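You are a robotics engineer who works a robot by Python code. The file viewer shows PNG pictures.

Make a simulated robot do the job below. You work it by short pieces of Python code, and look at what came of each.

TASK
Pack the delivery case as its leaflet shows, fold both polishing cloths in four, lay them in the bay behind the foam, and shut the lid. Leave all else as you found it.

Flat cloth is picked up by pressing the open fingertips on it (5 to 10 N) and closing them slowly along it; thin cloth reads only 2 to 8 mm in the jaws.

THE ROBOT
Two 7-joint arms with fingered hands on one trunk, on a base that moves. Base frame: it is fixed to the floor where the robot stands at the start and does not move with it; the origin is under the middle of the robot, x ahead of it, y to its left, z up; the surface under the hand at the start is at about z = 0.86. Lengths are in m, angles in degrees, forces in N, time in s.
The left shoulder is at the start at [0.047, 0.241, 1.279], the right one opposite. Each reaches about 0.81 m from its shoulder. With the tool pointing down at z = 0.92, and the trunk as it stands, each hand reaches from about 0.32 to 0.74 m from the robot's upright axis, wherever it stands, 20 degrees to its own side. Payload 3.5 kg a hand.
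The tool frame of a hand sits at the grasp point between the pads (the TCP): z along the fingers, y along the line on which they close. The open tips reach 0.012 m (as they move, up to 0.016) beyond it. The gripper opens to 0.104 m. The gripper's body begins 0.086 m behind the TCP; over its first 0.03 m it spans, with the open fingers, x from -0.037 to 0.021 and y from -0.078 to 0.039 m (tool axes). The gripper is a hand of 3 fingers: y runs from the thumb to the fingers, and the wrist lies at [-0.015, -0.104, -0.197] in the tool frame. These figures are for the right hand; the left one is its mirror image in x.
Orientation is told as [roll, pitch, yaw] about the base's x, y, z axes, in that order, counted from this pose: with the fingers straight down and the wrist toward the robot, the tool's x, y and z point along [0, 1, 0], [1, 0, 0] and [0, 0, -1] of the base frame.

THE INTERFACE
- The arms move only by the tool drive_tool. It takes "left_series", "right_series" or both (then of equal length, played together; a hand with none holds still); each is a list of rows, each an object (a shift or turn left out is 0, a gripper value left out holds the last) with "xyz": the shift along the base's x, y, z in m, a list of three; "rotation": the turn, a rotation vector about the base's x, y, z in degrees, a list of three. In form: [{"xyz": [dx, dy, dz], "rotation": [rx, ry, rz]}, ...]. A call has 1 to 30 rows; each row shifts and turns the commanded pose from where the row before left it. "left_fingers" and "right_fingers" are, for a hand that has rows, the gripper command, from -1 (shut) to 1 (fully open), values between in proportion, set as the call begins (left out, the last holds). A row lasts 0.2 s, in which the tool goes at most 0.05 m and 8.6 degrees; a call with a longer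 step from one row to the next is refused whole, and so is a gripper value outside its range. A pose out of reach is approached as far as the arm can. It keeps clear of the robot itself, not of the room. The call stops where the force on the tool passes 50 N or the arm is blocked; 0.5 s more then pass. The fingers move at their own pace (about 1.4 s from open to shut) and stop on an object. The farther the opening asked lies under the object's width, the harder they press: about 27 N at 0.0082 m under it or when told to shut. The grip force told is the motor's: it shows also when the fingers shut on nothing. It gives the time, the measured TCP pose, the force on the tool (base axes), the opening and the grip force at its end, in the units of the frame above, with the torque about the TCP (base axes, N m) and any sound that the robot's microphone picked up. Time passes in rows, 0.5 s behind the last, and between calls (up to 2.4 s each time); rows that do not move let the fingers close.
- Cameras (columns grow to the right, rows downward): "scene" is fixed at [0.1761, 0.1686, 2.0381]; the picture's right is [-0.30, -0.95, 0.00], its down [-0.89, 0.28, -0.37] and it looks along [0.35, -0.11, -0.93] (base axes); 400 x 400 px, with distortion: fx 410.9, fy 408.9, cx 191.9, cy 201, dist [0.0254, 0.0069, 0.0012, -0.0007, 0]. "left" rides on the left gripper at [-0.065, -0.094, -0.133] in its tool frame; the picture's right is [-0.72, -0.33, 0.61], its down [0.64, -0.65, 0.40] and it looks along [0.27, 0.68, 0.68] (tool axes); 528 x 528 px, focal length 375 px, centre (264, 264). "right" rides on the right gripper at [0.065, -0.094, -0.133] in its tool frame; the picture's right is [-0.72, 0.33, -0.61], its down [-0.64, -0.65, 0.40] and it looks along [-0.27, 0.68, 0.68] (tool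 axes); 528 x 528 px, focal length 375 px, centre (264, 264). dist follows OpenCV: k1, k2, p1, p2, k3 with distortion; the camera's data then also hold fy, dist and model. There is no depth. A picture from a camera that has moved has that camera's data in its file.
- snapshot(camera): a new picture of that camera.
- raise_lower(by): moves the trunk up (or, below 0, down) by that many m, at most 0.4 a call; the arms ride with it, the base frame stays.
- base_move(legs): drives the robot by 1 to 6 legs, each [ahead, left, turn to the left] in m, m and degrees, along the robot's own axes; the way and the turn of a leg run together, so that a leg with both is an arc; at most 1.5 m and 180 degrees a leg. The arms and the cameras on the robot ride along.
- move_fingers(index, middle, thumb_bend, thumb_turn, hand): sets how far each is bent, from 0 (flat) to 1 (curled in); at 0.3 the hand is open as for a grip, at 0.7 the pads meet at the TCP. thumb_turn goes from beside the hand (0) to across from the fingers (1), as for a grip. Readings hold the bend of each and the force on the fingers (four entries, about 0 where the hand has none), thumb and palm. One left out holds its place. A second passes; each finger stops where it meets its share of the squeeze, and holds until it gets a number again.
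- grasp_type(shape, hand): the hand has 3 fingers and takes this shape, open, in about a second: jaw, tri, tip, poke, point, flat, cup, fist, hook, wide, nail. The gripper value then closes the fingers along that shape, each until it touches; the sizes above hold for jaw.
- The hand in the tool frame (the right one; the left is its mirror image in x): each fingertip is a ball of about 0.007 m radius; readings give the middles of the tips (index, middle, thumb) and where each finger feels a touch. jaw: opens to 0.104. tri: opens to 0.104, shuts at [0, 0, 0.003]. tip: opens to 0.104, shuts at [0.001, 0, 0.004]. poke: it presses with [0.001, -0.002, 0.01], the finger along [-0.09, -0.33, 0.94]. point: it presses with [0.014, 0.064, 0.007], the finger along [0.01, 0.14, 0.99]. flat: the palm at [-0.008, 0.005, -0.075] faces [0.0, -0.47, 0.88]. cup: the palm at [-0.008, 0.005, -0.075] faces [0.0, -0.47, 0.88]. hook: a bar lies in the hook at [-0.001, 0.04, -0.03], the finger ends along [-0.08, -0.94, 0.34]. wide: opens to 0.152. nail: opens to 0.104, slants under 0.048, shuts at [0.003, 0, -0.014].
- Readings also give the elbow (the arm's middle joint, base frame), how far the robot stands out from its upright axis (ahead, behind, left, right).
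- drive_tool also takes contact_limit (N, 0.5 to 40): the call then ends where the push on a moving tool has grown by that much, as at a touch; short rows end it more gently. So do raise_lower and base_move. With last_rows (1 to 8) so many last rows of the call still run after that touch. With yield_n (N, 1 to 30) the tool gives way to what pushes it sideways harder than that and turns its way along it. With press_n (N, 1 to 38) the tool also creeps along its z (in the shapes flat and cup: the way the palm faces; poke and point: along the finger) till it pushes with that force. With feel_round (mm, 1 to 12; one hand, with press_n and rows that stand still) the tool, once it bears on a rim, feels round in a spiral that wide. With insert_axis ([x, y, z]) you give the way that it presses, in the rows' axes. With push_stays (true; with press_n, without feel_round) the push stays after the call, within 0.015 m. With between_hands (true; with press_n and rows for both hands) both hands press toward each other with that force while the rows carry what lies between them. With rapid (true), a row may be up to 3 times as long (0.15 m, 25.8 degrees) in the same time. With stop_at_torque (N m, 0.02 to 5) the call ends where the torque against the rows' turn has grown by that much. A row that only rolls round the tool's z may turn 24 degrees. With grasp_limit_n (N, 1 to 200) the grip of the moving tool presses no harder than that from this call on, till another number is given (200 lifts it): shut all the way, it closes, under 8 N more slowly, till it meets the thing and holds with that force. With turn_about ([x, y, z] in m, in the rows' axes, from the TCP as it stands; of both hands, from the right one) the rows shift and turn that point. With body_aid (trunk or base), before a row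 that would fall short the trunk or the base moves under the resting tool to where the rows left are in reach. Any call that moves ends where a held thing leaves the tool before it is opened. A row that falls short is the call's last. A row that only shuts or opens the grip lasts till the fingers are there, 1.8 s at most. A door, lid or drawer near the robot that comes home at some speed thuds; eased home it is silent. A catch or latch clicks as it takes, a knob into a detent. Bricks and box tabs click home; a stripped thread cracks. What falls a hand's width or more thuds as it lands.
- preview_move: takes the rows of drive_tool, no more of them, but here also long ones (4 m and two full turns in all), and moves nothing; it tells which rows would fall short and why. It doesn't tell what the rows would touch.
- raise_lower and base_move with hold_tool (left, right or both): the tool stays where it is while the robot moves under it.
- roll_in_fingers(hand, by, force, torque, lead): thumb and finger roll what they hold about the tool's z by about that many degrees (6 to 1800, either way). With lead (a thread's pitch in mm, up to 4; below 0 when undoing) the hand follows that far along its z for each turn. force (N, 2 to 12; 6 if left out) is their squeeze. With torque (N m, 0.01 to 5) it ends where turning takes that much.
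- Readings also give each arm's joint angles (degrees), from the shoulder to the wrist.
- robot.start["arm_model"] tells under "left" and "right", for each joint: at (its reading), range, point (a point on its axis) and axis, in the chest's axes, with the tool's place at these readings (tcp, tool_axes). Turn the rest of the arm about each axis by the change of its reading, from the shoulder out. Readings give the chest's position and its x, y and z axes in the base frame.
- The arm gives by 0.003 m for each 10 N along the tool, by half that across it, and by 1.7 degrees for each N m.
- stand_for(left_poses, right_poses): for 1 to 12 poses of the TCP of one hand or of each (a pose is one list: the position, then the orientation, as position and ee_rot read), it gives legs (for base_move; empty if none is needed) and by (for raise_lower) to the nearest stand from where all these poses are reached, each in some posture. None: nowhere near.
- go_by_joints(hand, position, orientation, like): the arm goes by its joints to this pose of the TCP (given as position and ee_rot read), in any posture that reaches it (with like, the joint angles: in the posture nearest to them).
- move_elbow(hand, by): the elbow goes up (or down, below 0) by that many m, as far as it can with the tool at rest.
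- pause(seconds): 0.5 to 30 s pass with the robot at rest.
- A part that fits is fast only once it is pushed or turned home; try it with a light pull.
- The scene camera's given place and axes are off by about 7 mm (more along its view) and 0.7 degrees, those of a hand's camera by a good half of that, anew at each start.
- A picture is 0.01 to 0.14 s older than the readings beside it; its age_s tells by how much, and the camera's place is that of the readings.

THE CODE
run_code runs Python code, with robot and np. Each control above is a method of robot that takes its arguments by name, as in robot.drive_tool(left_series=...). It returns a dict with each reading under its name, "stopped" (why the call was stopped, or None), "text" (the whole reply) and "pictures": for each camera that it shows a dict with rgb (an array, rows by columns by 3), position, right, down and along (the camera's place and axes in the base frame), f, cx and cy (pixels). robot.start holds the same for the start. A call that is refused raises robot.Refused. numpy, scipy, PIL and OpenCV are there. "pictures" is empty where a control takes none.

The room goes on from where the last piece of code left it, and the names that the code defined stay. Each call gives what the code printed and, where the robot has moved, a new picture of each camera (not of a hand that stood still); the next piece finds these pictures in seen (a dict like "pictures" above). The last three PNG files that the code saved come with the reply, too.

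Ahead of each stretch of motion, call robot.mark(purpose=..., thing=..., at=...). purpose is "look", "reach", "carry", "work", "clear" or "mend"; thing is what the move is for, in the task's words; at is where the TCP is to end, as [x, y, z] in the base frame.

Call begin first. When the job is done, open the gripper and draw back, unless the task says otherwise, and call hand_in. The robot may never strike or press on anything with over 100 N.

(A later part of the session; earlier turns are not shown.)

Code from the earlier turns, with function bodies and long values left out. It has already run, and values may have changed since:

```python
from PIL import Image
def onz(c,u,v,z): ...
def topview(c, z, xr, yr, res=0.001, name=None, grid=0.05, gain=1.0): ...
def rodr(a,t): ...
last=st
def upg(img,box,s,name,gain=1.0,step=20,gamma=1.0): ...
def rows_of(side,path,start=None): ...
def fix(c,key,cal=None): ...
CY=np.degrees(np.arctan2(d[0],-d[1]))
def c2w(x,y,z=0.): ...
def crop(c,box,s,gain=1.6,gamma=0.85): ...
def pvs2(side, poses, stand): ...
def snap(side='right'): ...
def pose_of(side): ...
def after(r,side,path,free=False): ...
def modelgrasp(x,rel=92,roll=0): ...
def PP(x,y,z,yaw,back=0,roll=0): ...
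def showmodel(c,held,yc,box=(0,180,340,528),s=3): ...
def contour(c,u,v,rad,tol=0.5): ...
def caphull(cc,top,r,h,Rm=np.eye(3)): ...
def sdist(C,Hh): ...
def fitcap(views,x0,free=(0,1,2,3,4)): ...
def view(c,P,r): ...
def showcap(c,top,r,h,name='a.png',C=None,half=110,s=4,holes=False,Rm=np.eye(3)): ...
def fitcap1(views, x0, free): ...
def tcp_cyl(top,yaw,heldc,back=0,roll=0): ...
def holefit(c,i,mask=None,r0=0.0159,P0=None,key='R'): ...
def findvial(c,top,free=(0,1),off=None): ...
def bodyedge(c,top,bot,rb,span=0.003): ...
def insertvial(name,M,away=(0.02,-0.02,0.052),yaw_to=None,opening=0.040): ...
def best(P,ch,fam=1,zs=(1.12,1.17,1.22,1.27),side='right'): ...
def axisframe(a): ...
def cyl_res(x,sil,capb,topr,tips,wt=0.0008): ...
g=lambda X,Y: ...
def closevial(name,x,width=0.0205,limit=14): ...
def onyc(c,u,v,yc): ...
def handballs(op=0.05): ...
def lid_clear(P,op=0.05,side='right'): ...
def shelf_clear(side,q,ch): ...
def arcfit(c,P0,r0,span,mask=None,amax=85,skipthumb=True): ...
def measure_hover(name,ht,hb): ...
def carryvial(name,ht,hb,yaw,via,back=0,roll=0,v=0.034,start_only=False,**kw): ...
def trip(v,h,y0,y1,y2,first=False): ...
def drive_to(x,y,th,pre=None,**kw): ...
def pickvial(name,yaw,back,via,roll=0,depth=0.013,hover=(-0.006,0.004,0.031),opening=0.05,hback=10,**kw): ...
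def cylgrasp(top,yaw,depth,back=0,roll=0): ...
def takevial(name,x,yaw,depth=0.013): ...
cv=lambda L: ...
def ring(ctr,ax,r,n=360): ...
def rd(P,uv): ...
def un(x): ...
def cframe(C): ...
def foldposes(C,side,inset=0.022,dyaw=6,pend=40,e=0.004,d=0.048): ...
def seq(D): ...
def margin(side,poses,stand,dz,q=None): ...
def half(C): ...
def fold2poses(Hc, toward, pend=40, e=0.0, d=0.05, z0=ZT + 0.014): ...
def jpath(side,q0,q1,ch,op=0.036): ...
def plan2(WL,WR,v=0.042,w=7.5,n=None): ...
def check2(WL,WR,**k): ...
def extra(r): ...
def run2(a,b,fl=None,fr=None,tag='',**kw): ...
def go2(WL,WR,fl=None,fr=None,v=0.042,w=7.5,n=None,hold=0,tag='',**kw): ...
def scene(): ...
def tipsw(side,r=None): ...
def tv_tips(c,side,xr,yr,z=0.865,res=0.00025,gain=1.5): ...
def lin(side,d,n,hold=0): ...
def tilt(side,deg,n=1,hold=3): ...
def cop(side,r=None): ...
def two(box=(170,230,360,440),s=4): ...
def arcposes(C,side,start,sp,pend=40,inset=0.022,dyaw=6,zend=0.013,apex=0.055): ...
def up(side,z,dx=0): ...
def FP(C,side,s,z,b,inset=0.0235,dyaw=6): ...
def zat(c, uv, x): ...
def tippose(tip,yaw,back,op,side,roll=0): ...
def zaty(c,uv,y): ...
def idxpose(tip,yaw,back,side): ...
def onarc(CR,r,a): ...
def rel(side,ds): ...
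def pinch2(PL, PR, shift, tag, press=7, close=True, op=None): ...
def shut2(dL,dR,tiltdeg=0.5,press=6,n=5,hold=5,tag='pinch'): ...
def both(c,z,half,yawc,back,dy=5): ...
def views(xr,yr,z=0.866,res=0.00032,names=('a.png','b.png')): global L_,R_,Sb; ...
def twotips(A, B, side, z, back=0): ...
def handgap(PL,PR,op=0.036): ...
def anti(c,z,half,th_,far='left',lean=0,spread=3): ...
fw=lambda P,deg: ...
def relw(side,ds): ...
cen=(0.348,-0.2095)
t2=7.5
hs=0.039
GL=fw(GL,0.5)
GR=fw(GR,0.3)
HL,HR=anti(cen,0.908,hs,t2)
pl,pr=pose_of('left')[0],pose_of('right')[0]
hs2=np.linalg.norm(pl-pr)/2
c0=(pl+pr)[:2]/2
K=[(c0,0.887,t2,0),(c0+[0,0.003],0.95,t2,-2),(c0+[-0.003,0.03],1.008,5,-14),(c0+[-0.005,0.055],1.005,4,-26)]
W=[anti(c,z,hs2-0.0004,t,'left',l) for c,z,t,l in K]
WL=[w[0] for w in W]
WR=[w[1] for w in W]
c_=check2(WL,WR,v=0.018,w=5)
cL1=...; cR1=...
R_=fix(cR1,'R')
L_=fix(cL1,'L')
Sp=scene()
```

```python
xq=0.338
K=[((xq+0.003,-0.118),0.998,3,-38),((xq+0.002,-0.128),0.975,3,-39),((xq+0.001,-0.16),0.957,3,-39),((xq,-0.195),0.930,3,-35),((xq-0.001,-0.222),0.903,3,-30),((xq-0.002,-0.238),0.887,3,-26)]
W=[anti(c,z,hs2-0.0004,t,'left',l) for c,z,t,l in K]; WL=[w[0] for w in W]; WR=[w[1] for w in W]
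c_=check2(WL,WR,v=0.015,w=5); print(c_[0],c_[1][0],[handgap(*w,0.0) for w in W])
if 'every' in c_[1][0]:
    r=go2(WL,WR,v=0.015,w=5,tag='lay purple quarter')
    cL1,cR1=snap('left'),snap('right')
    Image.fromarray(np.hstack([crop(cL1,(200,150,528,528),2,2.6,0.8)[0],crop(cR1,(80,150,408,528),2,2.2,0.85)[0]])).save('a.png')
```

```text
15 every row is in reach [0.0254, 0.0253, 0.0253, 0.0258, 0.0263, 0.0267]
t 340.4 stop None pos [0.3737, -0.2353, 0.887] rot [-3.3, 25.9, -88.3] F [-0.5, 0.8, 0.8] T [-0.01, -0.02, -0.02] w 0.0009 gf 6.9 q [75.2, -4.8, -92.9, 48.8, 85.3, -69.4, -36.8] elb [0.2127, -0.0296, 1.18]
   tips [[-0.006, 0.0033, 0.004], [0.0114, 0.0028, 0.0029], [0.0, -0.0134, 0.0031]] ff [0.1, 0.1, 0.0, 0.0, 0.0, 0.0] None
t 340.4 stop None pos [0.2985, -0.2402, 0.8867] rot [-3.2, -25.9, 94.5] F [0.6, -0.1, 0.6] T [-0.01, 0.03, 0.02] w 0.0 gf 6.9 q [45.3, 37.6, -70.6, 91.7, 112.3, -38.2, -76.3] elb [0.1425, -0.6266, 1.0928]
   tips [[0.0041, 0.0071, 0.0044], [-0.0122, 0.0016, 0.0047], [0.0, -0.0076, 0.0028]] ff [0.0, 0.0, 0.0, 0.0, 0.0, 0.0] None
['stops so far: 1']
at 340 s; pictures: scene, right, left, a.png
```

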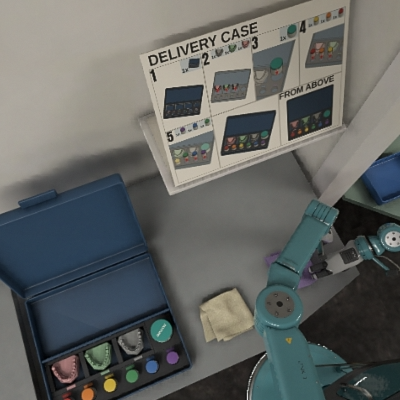

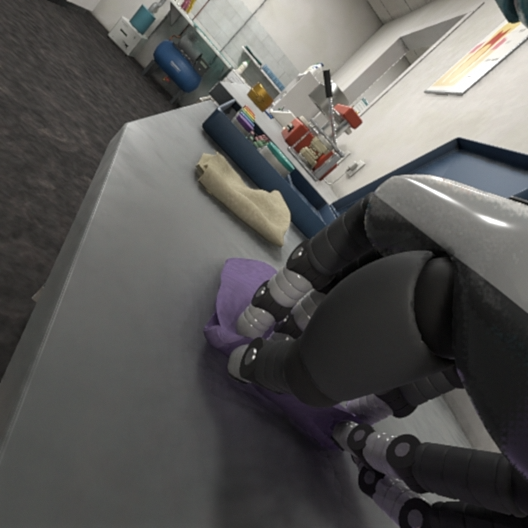

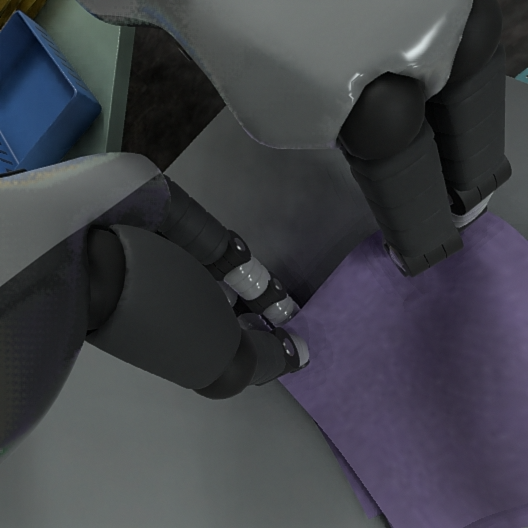

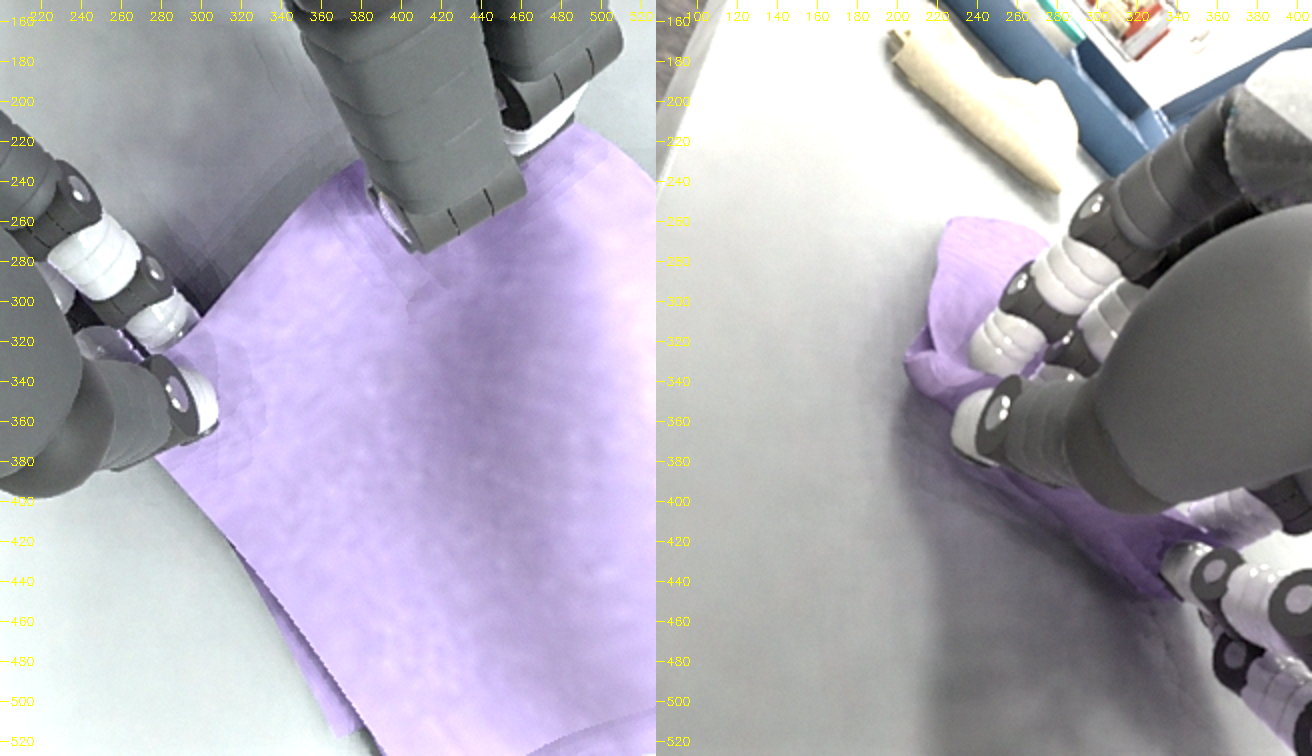

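```python
CYd=np.degrees(CY) if abs(CY)<1 else CY; print(CYd)
def baypath(yend,hs_,xc=0.180,dz=0.010):
    K=[(0.125,1.015,-38),(0.113,0.975+dz,-39),(0.08,0.957+dz,-39),(0.044,0.930+dz,-35),(0.016,0.903+dz,-30),(0,0.887+dz,-26)]
    return [anti(c2w(xc,yend+y,0)[:2],z,hs_,CYd,'left',l) for y,z,l in K]
WP=baypath(0.025,hs2); WT=baypath(-0.125,0.037)
TP=[anti((0.268,-0.003),z,0.037,10,'left',l) for z,l in ((0.875,0),(1.01,-20))]
for st in ((-0.08,0.17,5),(-0.05,0.17,5),(-0.06,0.2,5),(-0.07,0.16,10),(-0.06,0.2,0)):
    print(st)
    for nm,W in (('purple',WP),('pick',TP),('tan',WT)):
        print('  ',nm,[[int(a[0]) for a in margin(s,[w[i] for w in W],st,0,q=last[s+'_joint angles'])] for i,s in enumerate(('left','right'))])
    for i,s in enumerate(('left','right')): print('   ',pvs2(s,[w[i] for w in WP+[WP[1]]+TP[::-1]+[TP[1]]+WT],st))
print([min(lid_clear(w[0],0.036,'left'),lid_clear(w[1],0.036,'right')) for w in WP+WT])
```

```text
5.258007670542316
(-0.08, 0.17, 5)
   purple [[27, 28, 29, 32, 35, 38], [4, 5, 10, 16, 19, 21]]
   pick [[14, 1], [23, 19]]
   tan [[27, 28, 28, 25, 22, 20], [30, 29, 31, 35, 38, 39]]
    left hand would fall short: row 8, 9, 10, 11 (row 8: the arm would meet the other arm; short by 0.115 m and 5.0 degrees; another posture of the arm reaches the last pose; with body_aid the robot looks for a place from which the rows are in reach)
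    right hand would fall short: row 1, 2, 3, 4, 5, 6, 7, 8, 11, 12, 13, 14 (row 1: the arm would meet the other arm; short by 0.199 m and 7.0 degrees; another posture of the arm reaches the last pose; with body_aid the robot looks for a place from which the rows are in reach)
(-0.05, 0.17, 5)
   purple [[27, 29, 30, 33, 36, 39], [8, 9, 14, 19, 23, 24]]
   pick [[16, 3], [18, 13]]
   tan [[28, 29, 29, 31, 28, 27], [33, 32, 34, 38, 41, 42]]
    left hand would fall short: row 8, 9, 10, 11 (row 8: the arm would meet the other arm; short by 0.109 m and 5.0 degrees; another posture of the arm reaches the last pose; with body_aid the robot looks for a place from which the rows are in reach)
    right hand would fall short: row 1, 2, 3, 4, 5, 6, 7, 8, 11, 12 (row 1: the arm would meet the other arm; short by 0.199 m and 7.0 degrees; another posture of the arm reaches the last pose; with body_aid the robot looks for a place from which the rows are in reach)
(-0.06, 0.2, 5)
   purple [[27, 29, 30, 33, 36, 38], [14, 14, 19, 23, 27, 28]]
   pick [[9, -46], [21, 18]]
   tan [[27, 28, 29, 24, 21, 20], [36, 34, 36, 40, 43, 44]]
    left hand would fall short: row 8, 9, 10, 11 (row 8: the arm would meet the other arm; short by 0.149 m and 5.0 degrees; another posture of the arm reaches the last pose; with body_aid the robot looks for a place from which the rows are in reach)
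    right hand would fall short: row 1, 2, 3, 4, 5, 6, 7, 8, 11 (row 1: the arm would meet the other arm; short by 0.169 m and 6.0 degrees; another posture of the arm reaches the last pose; with body_aid the robot looks for a place from which the rows are in reach)
(-0.07, 0.16, 10)
   purple [[26, 28, 29, 32, 35, 37], [11, 12, 17, 22, 25, 27]]
   pick [[10, -28], [18, 13]]
   tan [[26, 27, 24, 19, 15, 13], [36, 34, 36, 40, 43, 44]]
    left hand would fall short: row 8, 9, 10, 11 (row 8: the arm would meet the other arm; short by 0.146 m and 5.0 degrees; another posture of the arm reaches the last pose; with body_aid the robot looks for a place from which the rows are in reach)
    right hand would fall short: row 1, 2, 3, 4, 5, 6, 7, 8, 11, 12 (row 1: the arm would meet the other arm; short by 0.173 m and 6.0 degrees; another posture of the arm reaches the last pose; with body_aid the robot looks for a place from which the rows are in reach)
(-0.06, 0.2, 0)
   purple [[27, 29, 30, 33, 37, 39], [6, 7, 12, 17, 20, 22]]
   pick [[15, 2], [25, 21]]
   tan [[28, 29, 30, 32, 30, 29], [30, 29, 32, 35, 38, 40]]
    left hand would fall short: row 8, 9, 10, 11 (row 8: the arm would meet the other arm; short by 0.109 m and 5.0 degrees; another posture of the arm reaches the last pose; with body_aid the robot looks for a place from which the rows are in reach)
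    right hand would fall short: row 1, 2, 3, 4, 5, 6, 7, 8, 11, 12, 13 (row 1: the arm would meet the other arm; short by 0.203 m and 8.0 degrees; another posture of the arm reaches the last pose; with body_aid the robot looks for a place from which the rows are in reach)
[(np.float64(0.047), 4), (np.float64(0.0392), 4), (np.float64(0.0346), 4), (np.float64(0.0283), 4), (np.float64(0.0222), 4), (np.float64(0.0207), 6), (np.float64(0.0486), 4), (np.float64(0.0407), 4), (np.float64(0.0361), 4), (np.float64(0.0299), 4), (np.float64(0.0238), 4), (np.float64(0.0229), 6)]
at 340 s; pictures: scene
```

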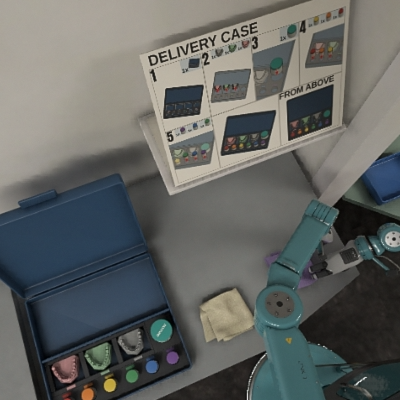

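```python
def pvs22(W,stand):
    bx,by,th_=stand; x0,y0,t0=last['robot x, y, heading']; Z=rodr([0,0,1],np.radians(t0-th_))
    T=lambda P:(Z@(P[0]-np.array([bx,by,0]))+np.array([x0,y0,0]),Z@P[1])
    return robot.preview_move(left_series=rows_of('left',[T(w[0]) for w in W]),right_series=rows_of('right',[T(w[1]) for w in W]))['text'].split('left fingertips')[0][:420]
for st in ((-0.07,0.27,5),(-0.08,0.25,5),(-0.06,0.24,5)):
    print(st,[[int(a[0]) for a in margin(s,[w[i] for w in WP],st,0,q=last[s+'_joint angles'])] for i,s in enumerate(('left','right'))],pvs22(WP,st))
for st in ((-0.07,0.10,3),(-0.08,0.12,0),(-0.06,0.08,3)):
    print(st,[[int(a[0]) for a in margin(s,[w[i] for w in TP+WT],st,0,q=last[s+'_joint angles'])] for i,s in enumerate(('left','right'))],pvs22(TP+WT,st))
```

```text
(-0.07, 0.27, 5) [[27, 29, 30, 32, 35, 34], [25, 25, 28, 32, 35, 37]] every row is in reach

(-0.08, 0.25, 5) [[27, 28, 29, 32, 35, 35], [21, 21, 24, 28, 31, 33]] every row is in reach

(-0.06, 0.24, 5) [[28, 29, 30, 33, 36, 38], [21, 21, 25, 29, 32, 34]] every row is in reach

(-0.07, 0.1, 3) [[30, 19, 27, 29, 29, 32, 36, 38], [23, 15, 17, 18, 21, 25, 28, 30]] every row is in reach

(-0.08, 0.12, 0) [[29, 19, 27, 29, 29, 32, 36, 39], [27, 20, 16, 16, 19, 23, 26, 28]] every row is in reach

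(-0.06, 0.08, 3) [[34, 23, 27, 29, 30, 33, 36, 38], [21, 12, 15, 15, 19, 24, 27, 28]] every row is in reach
at 340 s; pictures: scene
```

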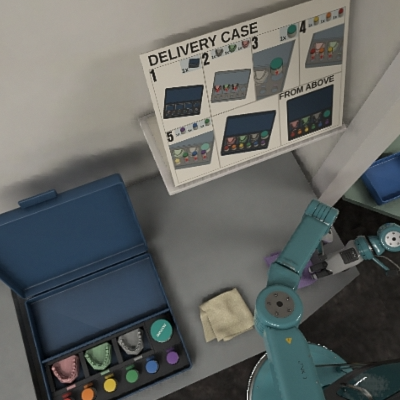

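```python
robot.mark(purpose='carry',thing='purple polishing cloth',at=WP[-1][1][0].tolist())
K=[((0.337,-0.228),0.91,3,-28),((0.337,-0.195),0.97,3,-31),((0.336,-0.14),1.025,3.5,-34)]
W=[anti(c,z,hs2-0.0004,t,'left',l) for c,z,t,l in K]; WL=[w[0] for w in W]; WR=[w[1] for w in W]
c_=check2(WL,WR,v=0.022,w=5); print(c_[0],c_[1][0])
if 'every' in c_[1][0]:
    r=go2(WL,WR,v=0.022,w=5,tag='lift purple quarter')
    if not r['stopped']:
        r=drive_to(-0.07,0.25,5)
        cL1,cR1=snap('left'),snap('right')
        Image.fromarray(np.hstack([crop(cL1,(200,150,528,528),2,2.6,0.8)[0],crop(cR1,(40,150,368,528),2,2.2,0.85)[0]])).save('a.png')
```

```text
9 every row is in reach
t 342.5 stop None pos [0.3735, -0.137, 1.0237] rot [-3.8, 33.9, -88.7] F [-0.8, -0.8, 0.0] T [0.0, -0.01, 0.01] w 0.0009 gf 7.1 q [90.1, 11.9, -89.6, 72.2, 90.5, -87.1, -29.5] elb [0.2253, 0.0564, 1.2552]
   tips [[-0.006, 0.0033, 0.004], [0.0114, 0.0028, 0.0029], [0.0, -0.0134, 0.0031]] ff [0.0, 0.0, 0.0, 0.0, 0.1, 0.1] None
t 342.5 stop None pos [0.2987, -0.141, 1.0248] rot [-3.4, -33.9, 95.6] F [1.2, -0.8, 1.1] T [0.0, 0.0, 0.01] w 0.0 gf 6.5 q [59.2, 29.9, -72.4, 100.7, 106.0, -33.3, -52.1] elb [0.1975, -0.5862, 1.1263]
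   tips [[0.0041, 0.0071, 0.0044], [-0.0122, 0.0016, 0.0047], [0.0, -0.0076, 0.0028]] ff [0.0, 0.1, 0.0, 0.0, 0.0, 0.0] None
['stops so far: 1']
base [-0.0719, 0.2615, 5.1] None [0.4044, 0.3717, 1.0247] [0.3272, 0.3666, 1.0246]
at 346 s; pictures: scene, right, left, a.png
```

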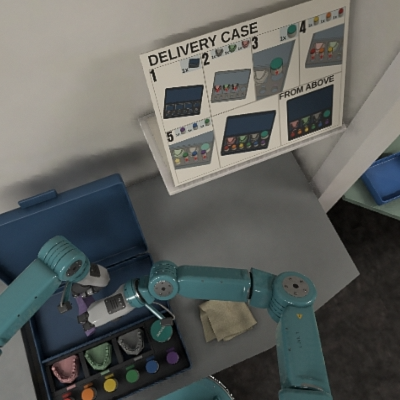

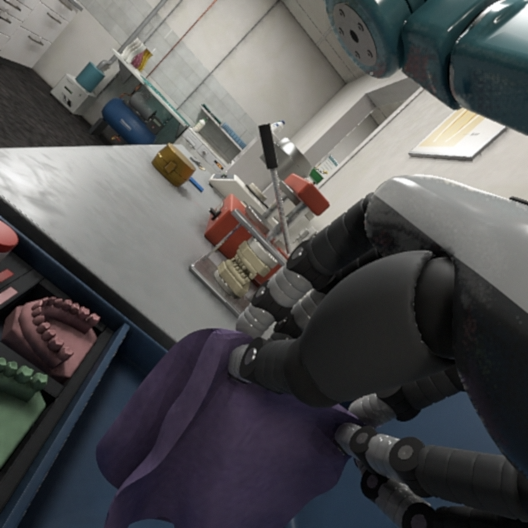

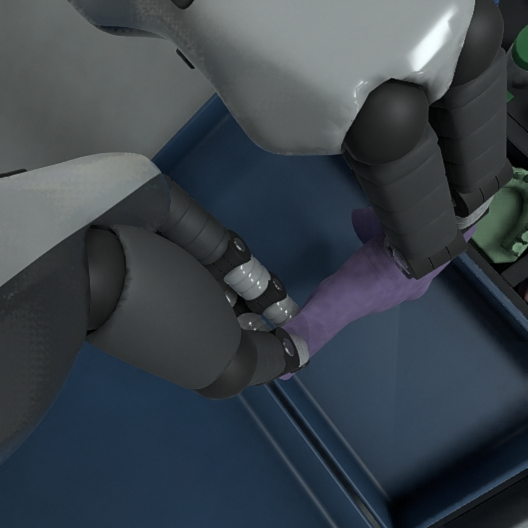

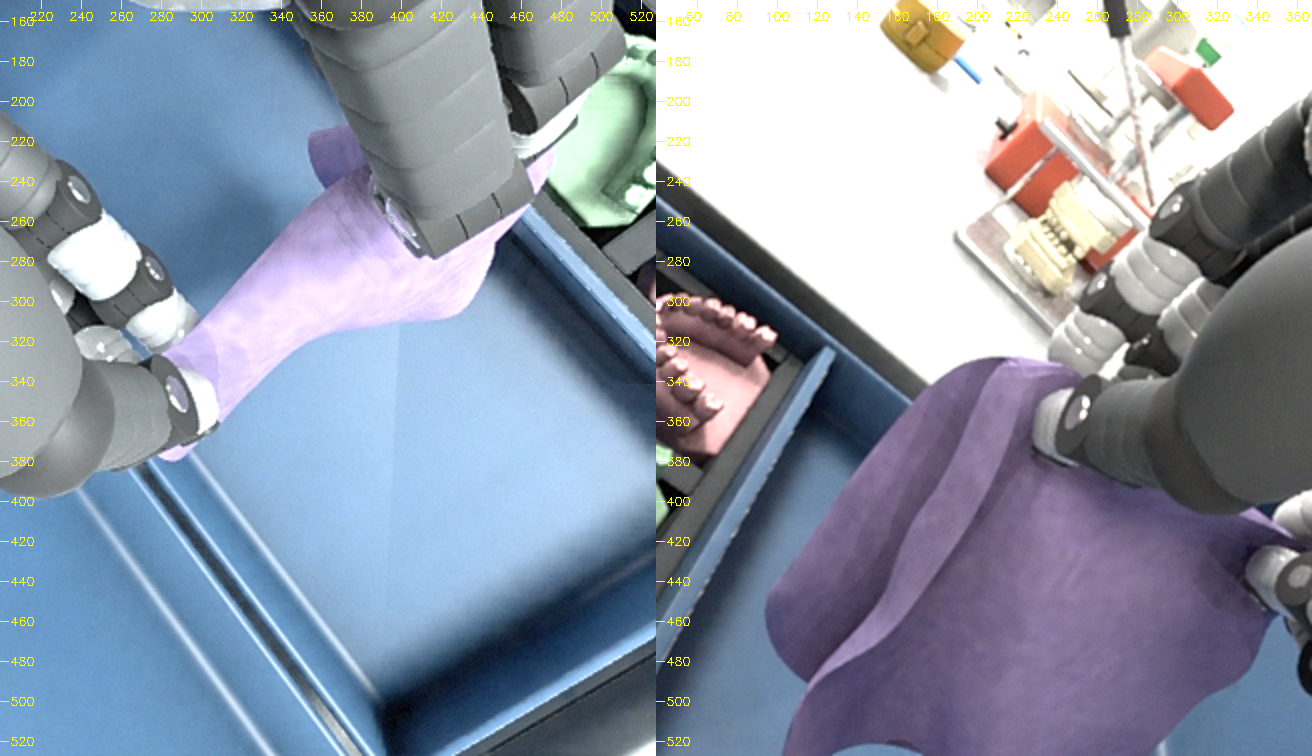

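```python
import inspect
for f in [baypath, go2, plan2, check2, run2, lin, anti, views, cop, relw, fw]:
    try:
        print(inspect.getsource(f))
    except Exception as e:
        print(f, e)
WP=baypath(0.025,hs2-0.0004)
for w in WP:
    print(np.round(w[0][0],4) if isinstance(w[0],tuple) else w[0], np.round(w[1][0],4) if isinstance(w[1],tuple) else w[1])
from PIL import Image
s=robot.snapshot(camera='scene')
print(type(s), s.keys())
```

```text
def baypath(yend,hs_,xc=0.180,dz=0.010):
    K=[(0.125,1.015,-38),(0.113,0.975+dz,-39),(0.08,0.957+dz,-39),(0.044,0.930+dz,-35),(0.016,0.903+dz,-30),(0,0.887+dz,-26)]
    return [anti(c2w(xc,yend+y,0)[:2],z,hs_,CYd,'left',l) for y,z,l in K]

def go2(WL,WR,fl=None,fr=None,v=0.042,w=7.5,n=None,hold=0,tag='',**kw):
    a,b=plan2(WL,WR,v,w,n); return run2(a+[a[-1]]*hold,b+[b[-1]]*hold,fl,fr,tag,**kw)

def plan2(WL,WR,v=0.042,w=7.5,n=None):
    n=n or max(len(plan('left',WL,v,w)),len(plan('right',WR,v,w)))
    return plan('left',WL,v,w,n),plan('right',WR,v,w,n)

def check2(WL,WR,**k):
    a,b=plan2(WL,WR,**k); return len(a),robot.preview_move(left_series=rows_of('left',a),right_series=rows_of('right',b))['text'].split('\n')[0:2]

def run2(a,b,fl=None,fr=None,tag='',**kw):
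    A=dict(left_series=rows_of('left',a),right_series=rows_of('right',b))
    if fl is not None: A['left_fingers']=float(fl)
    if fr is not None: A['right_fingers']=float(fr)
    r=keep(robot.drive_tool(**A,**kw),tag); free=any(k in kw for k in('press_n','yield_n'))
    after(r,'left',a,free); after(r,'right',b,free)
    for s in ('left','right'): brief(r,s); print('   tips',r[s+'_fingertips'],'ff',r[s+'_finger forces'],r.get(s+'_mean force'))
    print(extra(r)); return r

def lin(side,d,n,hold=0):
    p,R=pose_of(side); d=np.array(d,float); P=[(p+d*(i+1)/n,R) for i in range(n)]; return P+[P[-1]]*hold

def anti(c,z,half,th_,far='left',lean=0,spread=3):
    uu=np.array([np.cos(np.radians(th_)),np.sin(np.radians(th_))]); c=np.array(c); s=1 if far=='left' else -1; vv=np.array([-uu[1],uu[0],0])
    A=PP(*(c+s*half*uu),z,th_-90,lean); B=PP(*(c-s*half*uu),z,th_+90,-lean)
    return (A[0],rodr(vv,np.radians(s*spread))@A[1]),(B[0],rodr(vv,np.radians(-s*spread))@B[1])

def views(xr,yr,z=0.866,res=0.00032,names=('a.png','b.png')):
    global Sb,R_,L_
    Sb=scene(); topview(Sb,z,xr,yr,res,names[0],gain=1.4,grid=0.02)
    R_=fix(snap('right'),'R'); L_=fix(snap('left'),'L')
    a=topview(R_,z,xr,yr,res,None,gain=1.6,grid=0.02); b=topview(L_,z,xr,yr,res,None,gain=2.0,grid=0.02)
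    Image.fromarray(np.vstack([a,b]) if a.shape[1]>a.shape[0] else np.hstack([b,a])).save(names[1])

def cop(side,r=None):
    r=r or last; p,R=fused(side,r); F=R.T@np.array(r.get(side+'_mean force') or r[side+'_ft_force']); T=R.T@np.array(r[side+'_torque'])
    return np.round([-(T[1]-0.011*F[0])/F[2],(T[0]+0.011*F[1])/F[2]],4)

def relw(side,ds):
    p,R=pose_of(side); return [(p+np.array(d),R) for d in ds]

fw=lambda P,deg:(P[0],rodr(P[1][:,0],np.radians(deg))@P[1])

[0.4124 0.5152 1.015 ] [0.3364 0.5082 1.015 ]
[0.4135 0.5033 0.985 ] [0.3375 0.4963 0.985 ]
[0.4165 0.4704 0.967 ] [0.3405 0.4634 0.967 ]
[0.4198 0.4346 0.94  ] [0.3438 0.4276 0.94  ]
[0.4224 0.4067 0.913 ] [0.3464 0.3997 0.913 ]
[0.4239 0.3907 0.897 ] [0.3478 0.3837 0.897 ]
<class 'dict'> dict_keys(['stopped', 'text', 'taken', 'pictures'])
at 349 s; pictures: none, as the robot has not moved
```

```python
Sb=scene()
Image.fromarray(Sb['rgb']).resize((1000,1000),Image.LANCZOS).save('a.png')
R_=fix(snap('right'),'R'); L_=fix(snap('left'),'L')
Image.fromarray(np.hstack([L_['rgb'],R_['rgb']])).save('b.png')
print(pose_of('left'),pose_of('right'))
print(check2([w[0] for w in WP],[w[1] for w in WP],v=0.015,w=5))
```

```text
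(array([0.40429132, 0.37150181, 1.02468431]), array([[ 0.99458301,  0.04253242, -0.09484534],
       [ 0.08813391, -0.82882166,  0.5525279 ],
       [-0.05510952, -0.55789395, -0.82808048]])) (array([0.32755785, 0.36606144, 1.02441333]), array([[-0.99441335, -0.10490032, -0.01174808],
       [-0.09343777,  0.82300348,  0.56029872],
       [-0.04910681,  0.55826624, -0.8282073 ]]))
(23, ['every row is in reach', 'left fingertips at the last pose, as now bent (base frame): [[0.418, 0.39, 0.893], [0.435, 0.391, 0.893], [0.423, 0.404, 0.9]]'])
at 349 s; pictures: scene, a.png, b.png
```

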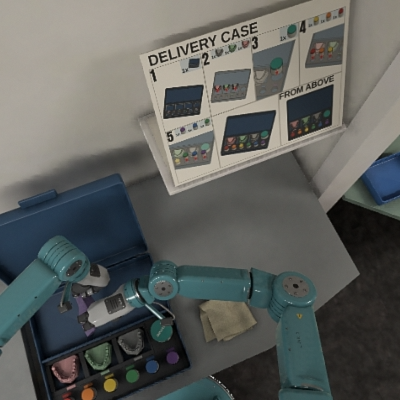

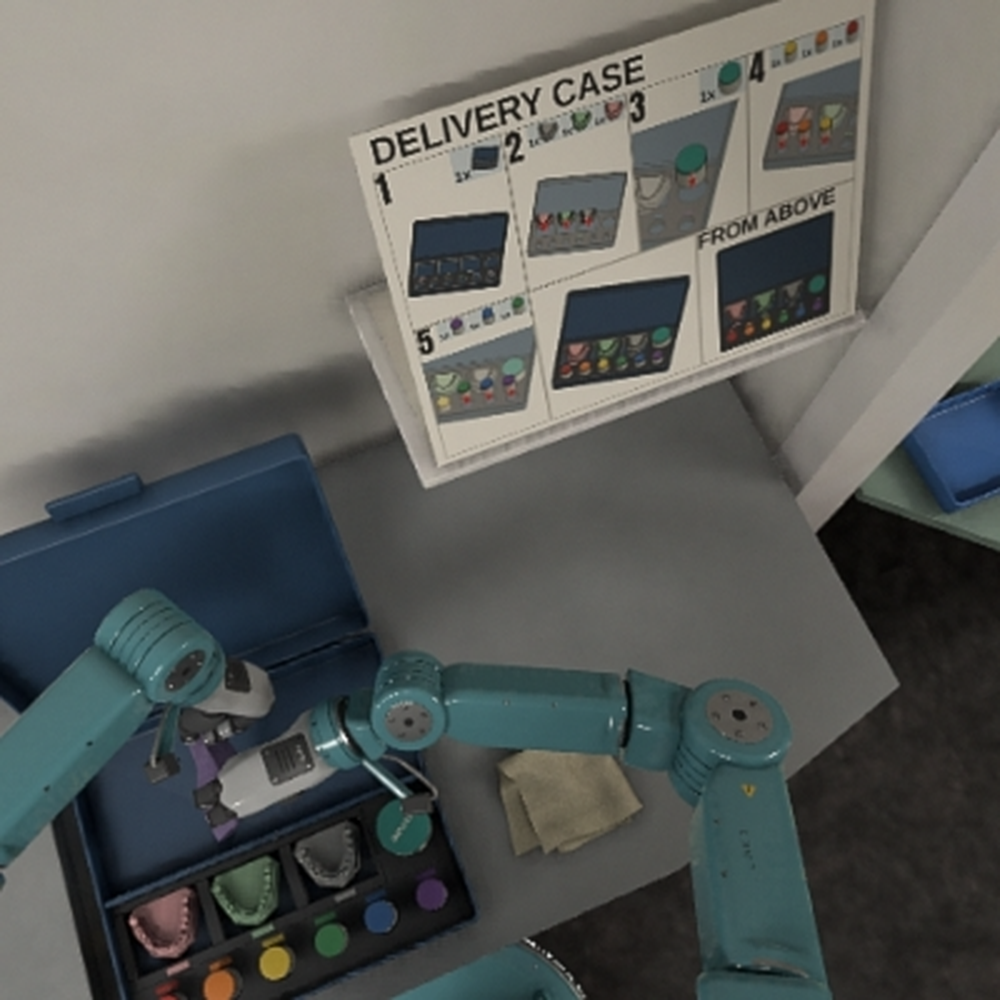

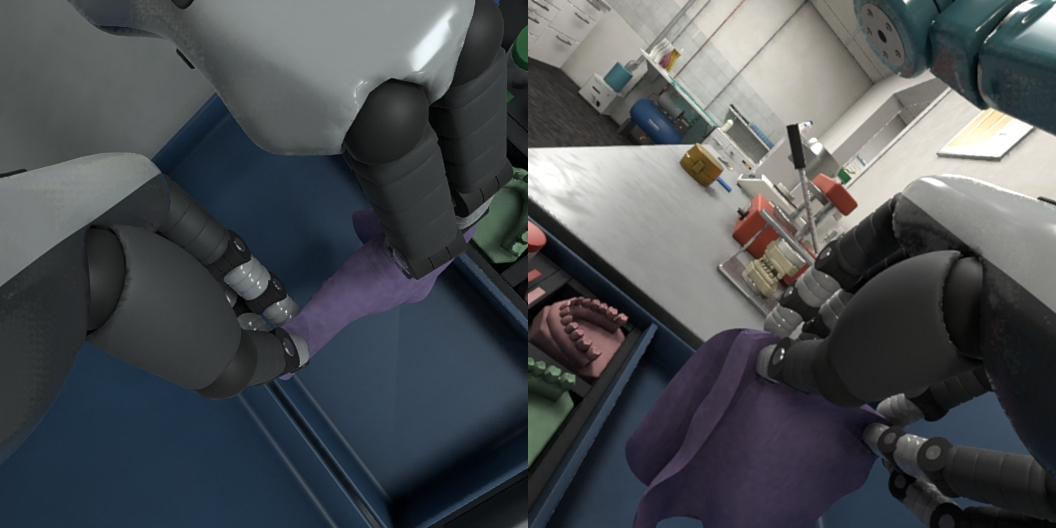

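```python
robot.mark(purpose='carry',thing='purple polishing cloth, folded in four, into the bay',at=[float(x) for x in WP[-1][0][0]])
r=go2([WP[0][0],WP[1][0]],[WP[0][1],WP[1][1]],v=0.018,w=5)
Sb=scene()
R_=fix(snap('right'),'R'); L_=fix(snap('left'),'L')
Image.fromarray(np.hstack([L_['rgb'],R_['rgb']])).save('b.png')
Image.fromarray(Sb['rgb'][200:400,0:200]).resize((1000,1000),Image.LANCZOS).save('a.png')
```

```text
t 351.2 stop None pos [0.414, 0.5031, 0.9856] rot [-4.3, 39.0, -87.2] F [-0.3, 0.2, -0.2] T [-0.01, 0.0, 0.01] w 0.0009 gf 6.8 q [87.2, 26.1, -92.8, 75.0, 86.4, -86.3, -40.4] elb [0.2279, 0.634, 1.2425]
   tips [[-0.006, 0.0033, 0.004], [0.0114, 0.0028, 0.0029], [0.0, -0.0134, 0.0031]] ff [0.1, 0.0, 0.1, 0.0, 0.1, 0.1] None
t 351.2 stop None pos [0.3374, 0.4962, 0.9858] rot [-3.8, -38.7, 97.7] F [-0.2, -0.1, -0.3] T [0.01, 0.03, -0.01] w 0.0 gf 7.4 q [53.7, 4.4, -69.4, 73.2, 107.3, -32.8, -67.0] elb [0.2326, 0.0483, 1.0892]
   tips [[0.0041, 0.0071, 0.0044], [-0.0122, 0.0016, 0.0047], [0.0, -0.0076, 0.0028]] ff [0.1, 0.0, 0.1, 0.0, 0.0, 0.0] None
['stops so far: 1']
at 352 s; pictures: scene, right, left, b.png, a.png
```

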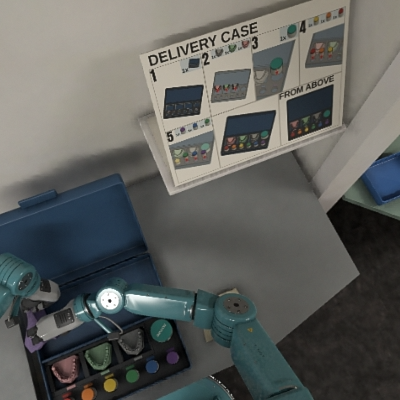

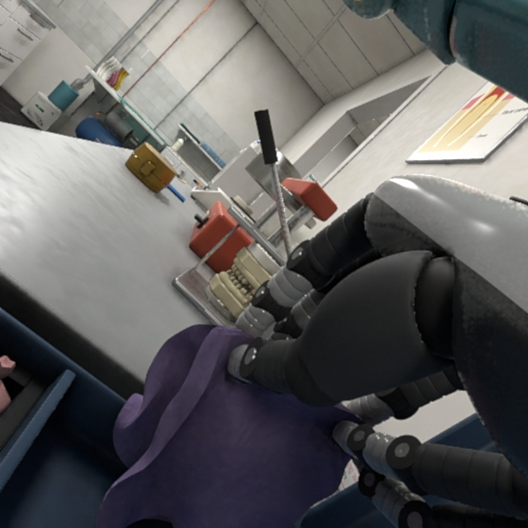

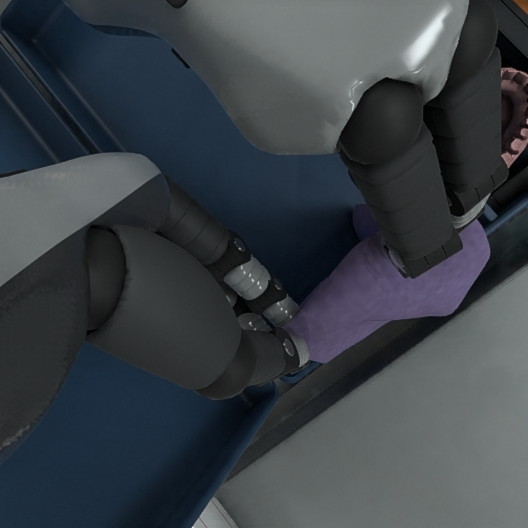

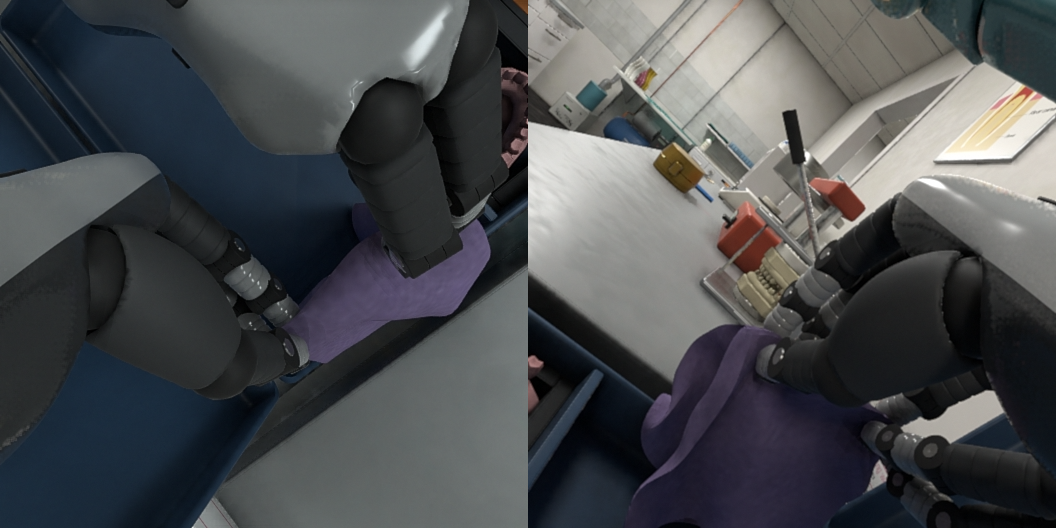

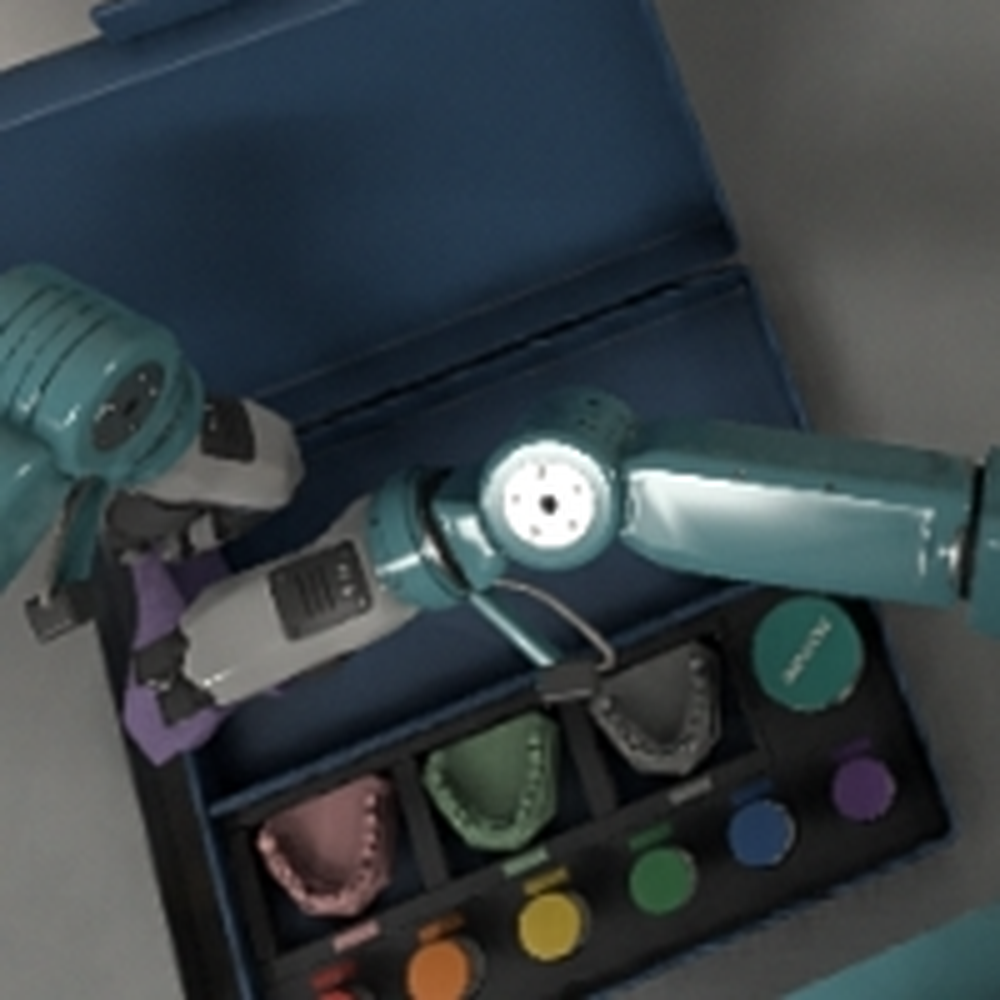

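```python
r=go2([w[0] for w in WP[2:5]],[w[1] for w in WP[2:5]],v=0.013,w=5)
Sb=scene()
R_=fix(snap('right'),'R'); L_=fix(snap('left'),'L')
Image.fromarray(np.hstack([L_['rgb'],R_['rgb']])).save('b.png')
Image.fromarray(Sb['rgb'][200:400,0:200]).resize((1000,1000),Image.LANCZOS).save('a.png')
```

```text
t 356.9 stop None pos [0.4226, 0.4076, 0.9132] rot [-3.2, 29.9, -86.4] F [-1.1, 0.5, 0.4] T [-0.01, 0.04, 0.03] w 0.0009 gf 6.8 q [77.9, 14.4, -90.2, 63.7, 84.2, -75.6, -40.5] elb [0.2384, 0.5767, 1.1939]
   tips [[-0.006, 0.0033, 0.004], [0.0114, 0.0028, 0.0029], [0.0, -0.0134, 0.0031]] ff [0.1, 0.0, 0.1, 0.1, 0.0, 0.1] None
t 356.9 stop None pos [0.3466, 0.4003, 0.9118] rot [-3.7, -30.0, 97.0] F [1.4, 0.1, -0.1] T [0.01, -0.02, 0.04] w 0.0 gf 7.2 q [49.7, 16.9, -70.6, 78.2, 106.1, -36.4, -69.9] elb [0.218, -0.0189, 1.0761]
   tips [[0.0041, 0.0071, 0.0044], [-0.0122, 0.0016, 0.0047], [0.0, -0.0076, 0.0028]] ff [0.1, 0.0, 0.0, 0.0, 0.1, 0.1] None
['stops so far: 1']
at 357 s; pictures: scene, right, left, b.png, a.png
```

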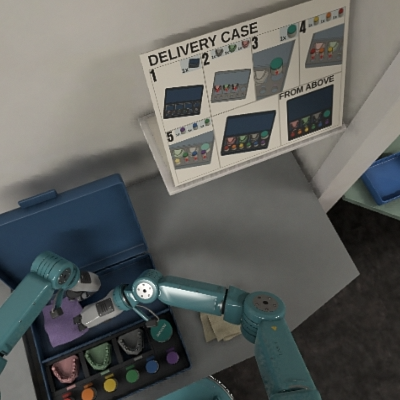

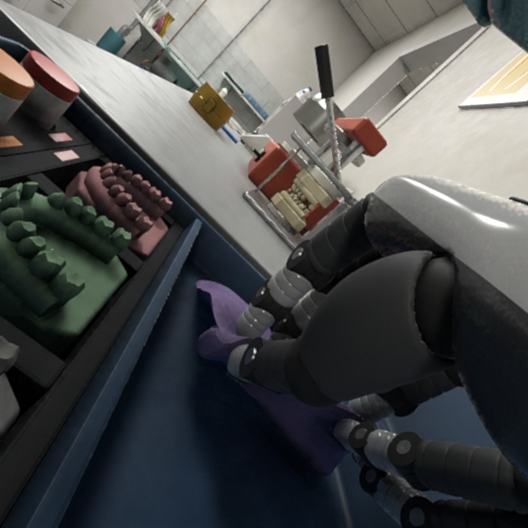

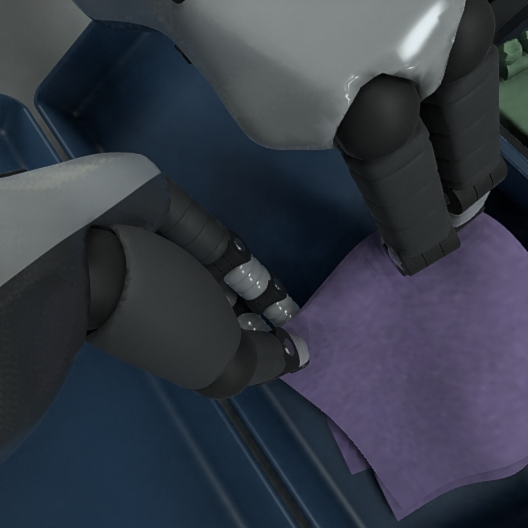

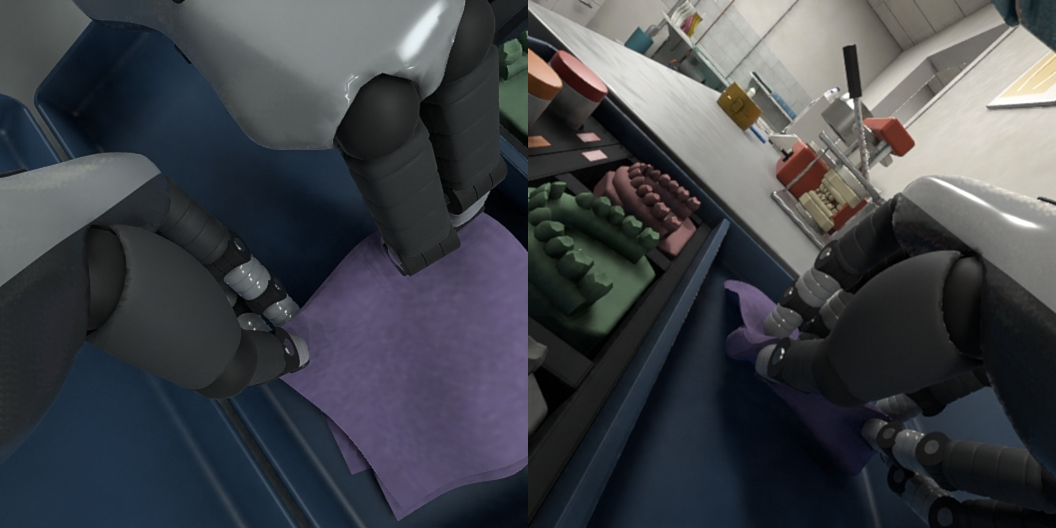

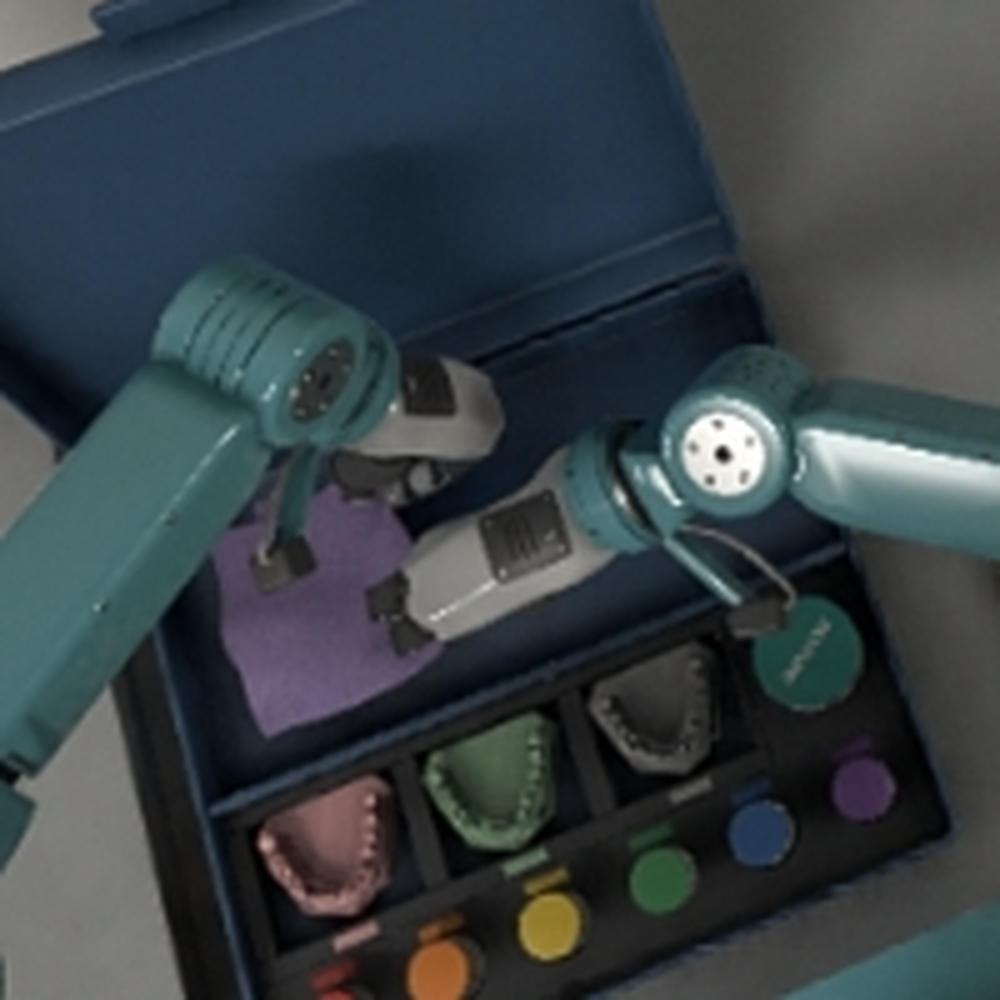

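```python
WE=anti(c2w(0.180,0.020,0)[:2],0.893,hs2-0.0004,CYd,'left',-25)
r=go2([WP[5][0],WE[0]],[WP[5][1],WE[1]],v=0.011,w=5)
Sb=scene()
R_=fix(snap('right'),'R'); L_=fix(snap('left'),'L')
Image.fromarray(np.hstack([L_['rgb'],upg(R_['rgb']) if False else R_['rgb']])).save('b.png')
im=np.clip(R_['rgb'][240:500,150:410].astype(float)*2.2,0,255).astype(np.uint8)
Image.fromarray(im).resize((1000,1000),Image.LANCZOS).save('a.png')
```

```text
t 358.1 stop None pos [0.4243, 0.3851, 0.8937] rot [-3.5, 25.2, -86.2] F [-0.5, 0.3, 0.3] T [-0.01, -0.04, 0.01] w 0.0009 gf 7.2 q [75.6, 12.7, -90.2, 60.2, 86.6, -70.6, -43.1] elb [0.2386, 0.568, 1.1789]
   tips [[-0.006, 0.0033, 0.004], [0.0114, 0.0028, 0.0029], [0.0, -0.0134, 0.0031]] ff [0.0, 0.1, 0.0, 0.0, 0.0, 0.1] None
t 358.1 stop None pos [0.3489, 0.3791, 0.8943] rot [-3.4, -24.8, 96.9] F [0.5, 0.6, 0.1] T [0.0, 0.01, 0.0] w 0.0 gf 7.1 q [51.3, 18.8, -73.6, 78.7, 102.4, -36.8, -65.9] elb [0.2202, -0.0277, 1.084]
   tips [[0.0041, 0.0071, 0.0044], [-0.0122, 0.0016, 0.0047], [0.0, -0.0076, 0.0028]] ff [0.0, 0.0, 0.1, 0.0, 0.0, 0.0] None
['stops so far: 1']
at 358 s; pictures: scene, right, left, b.png, a.png
```

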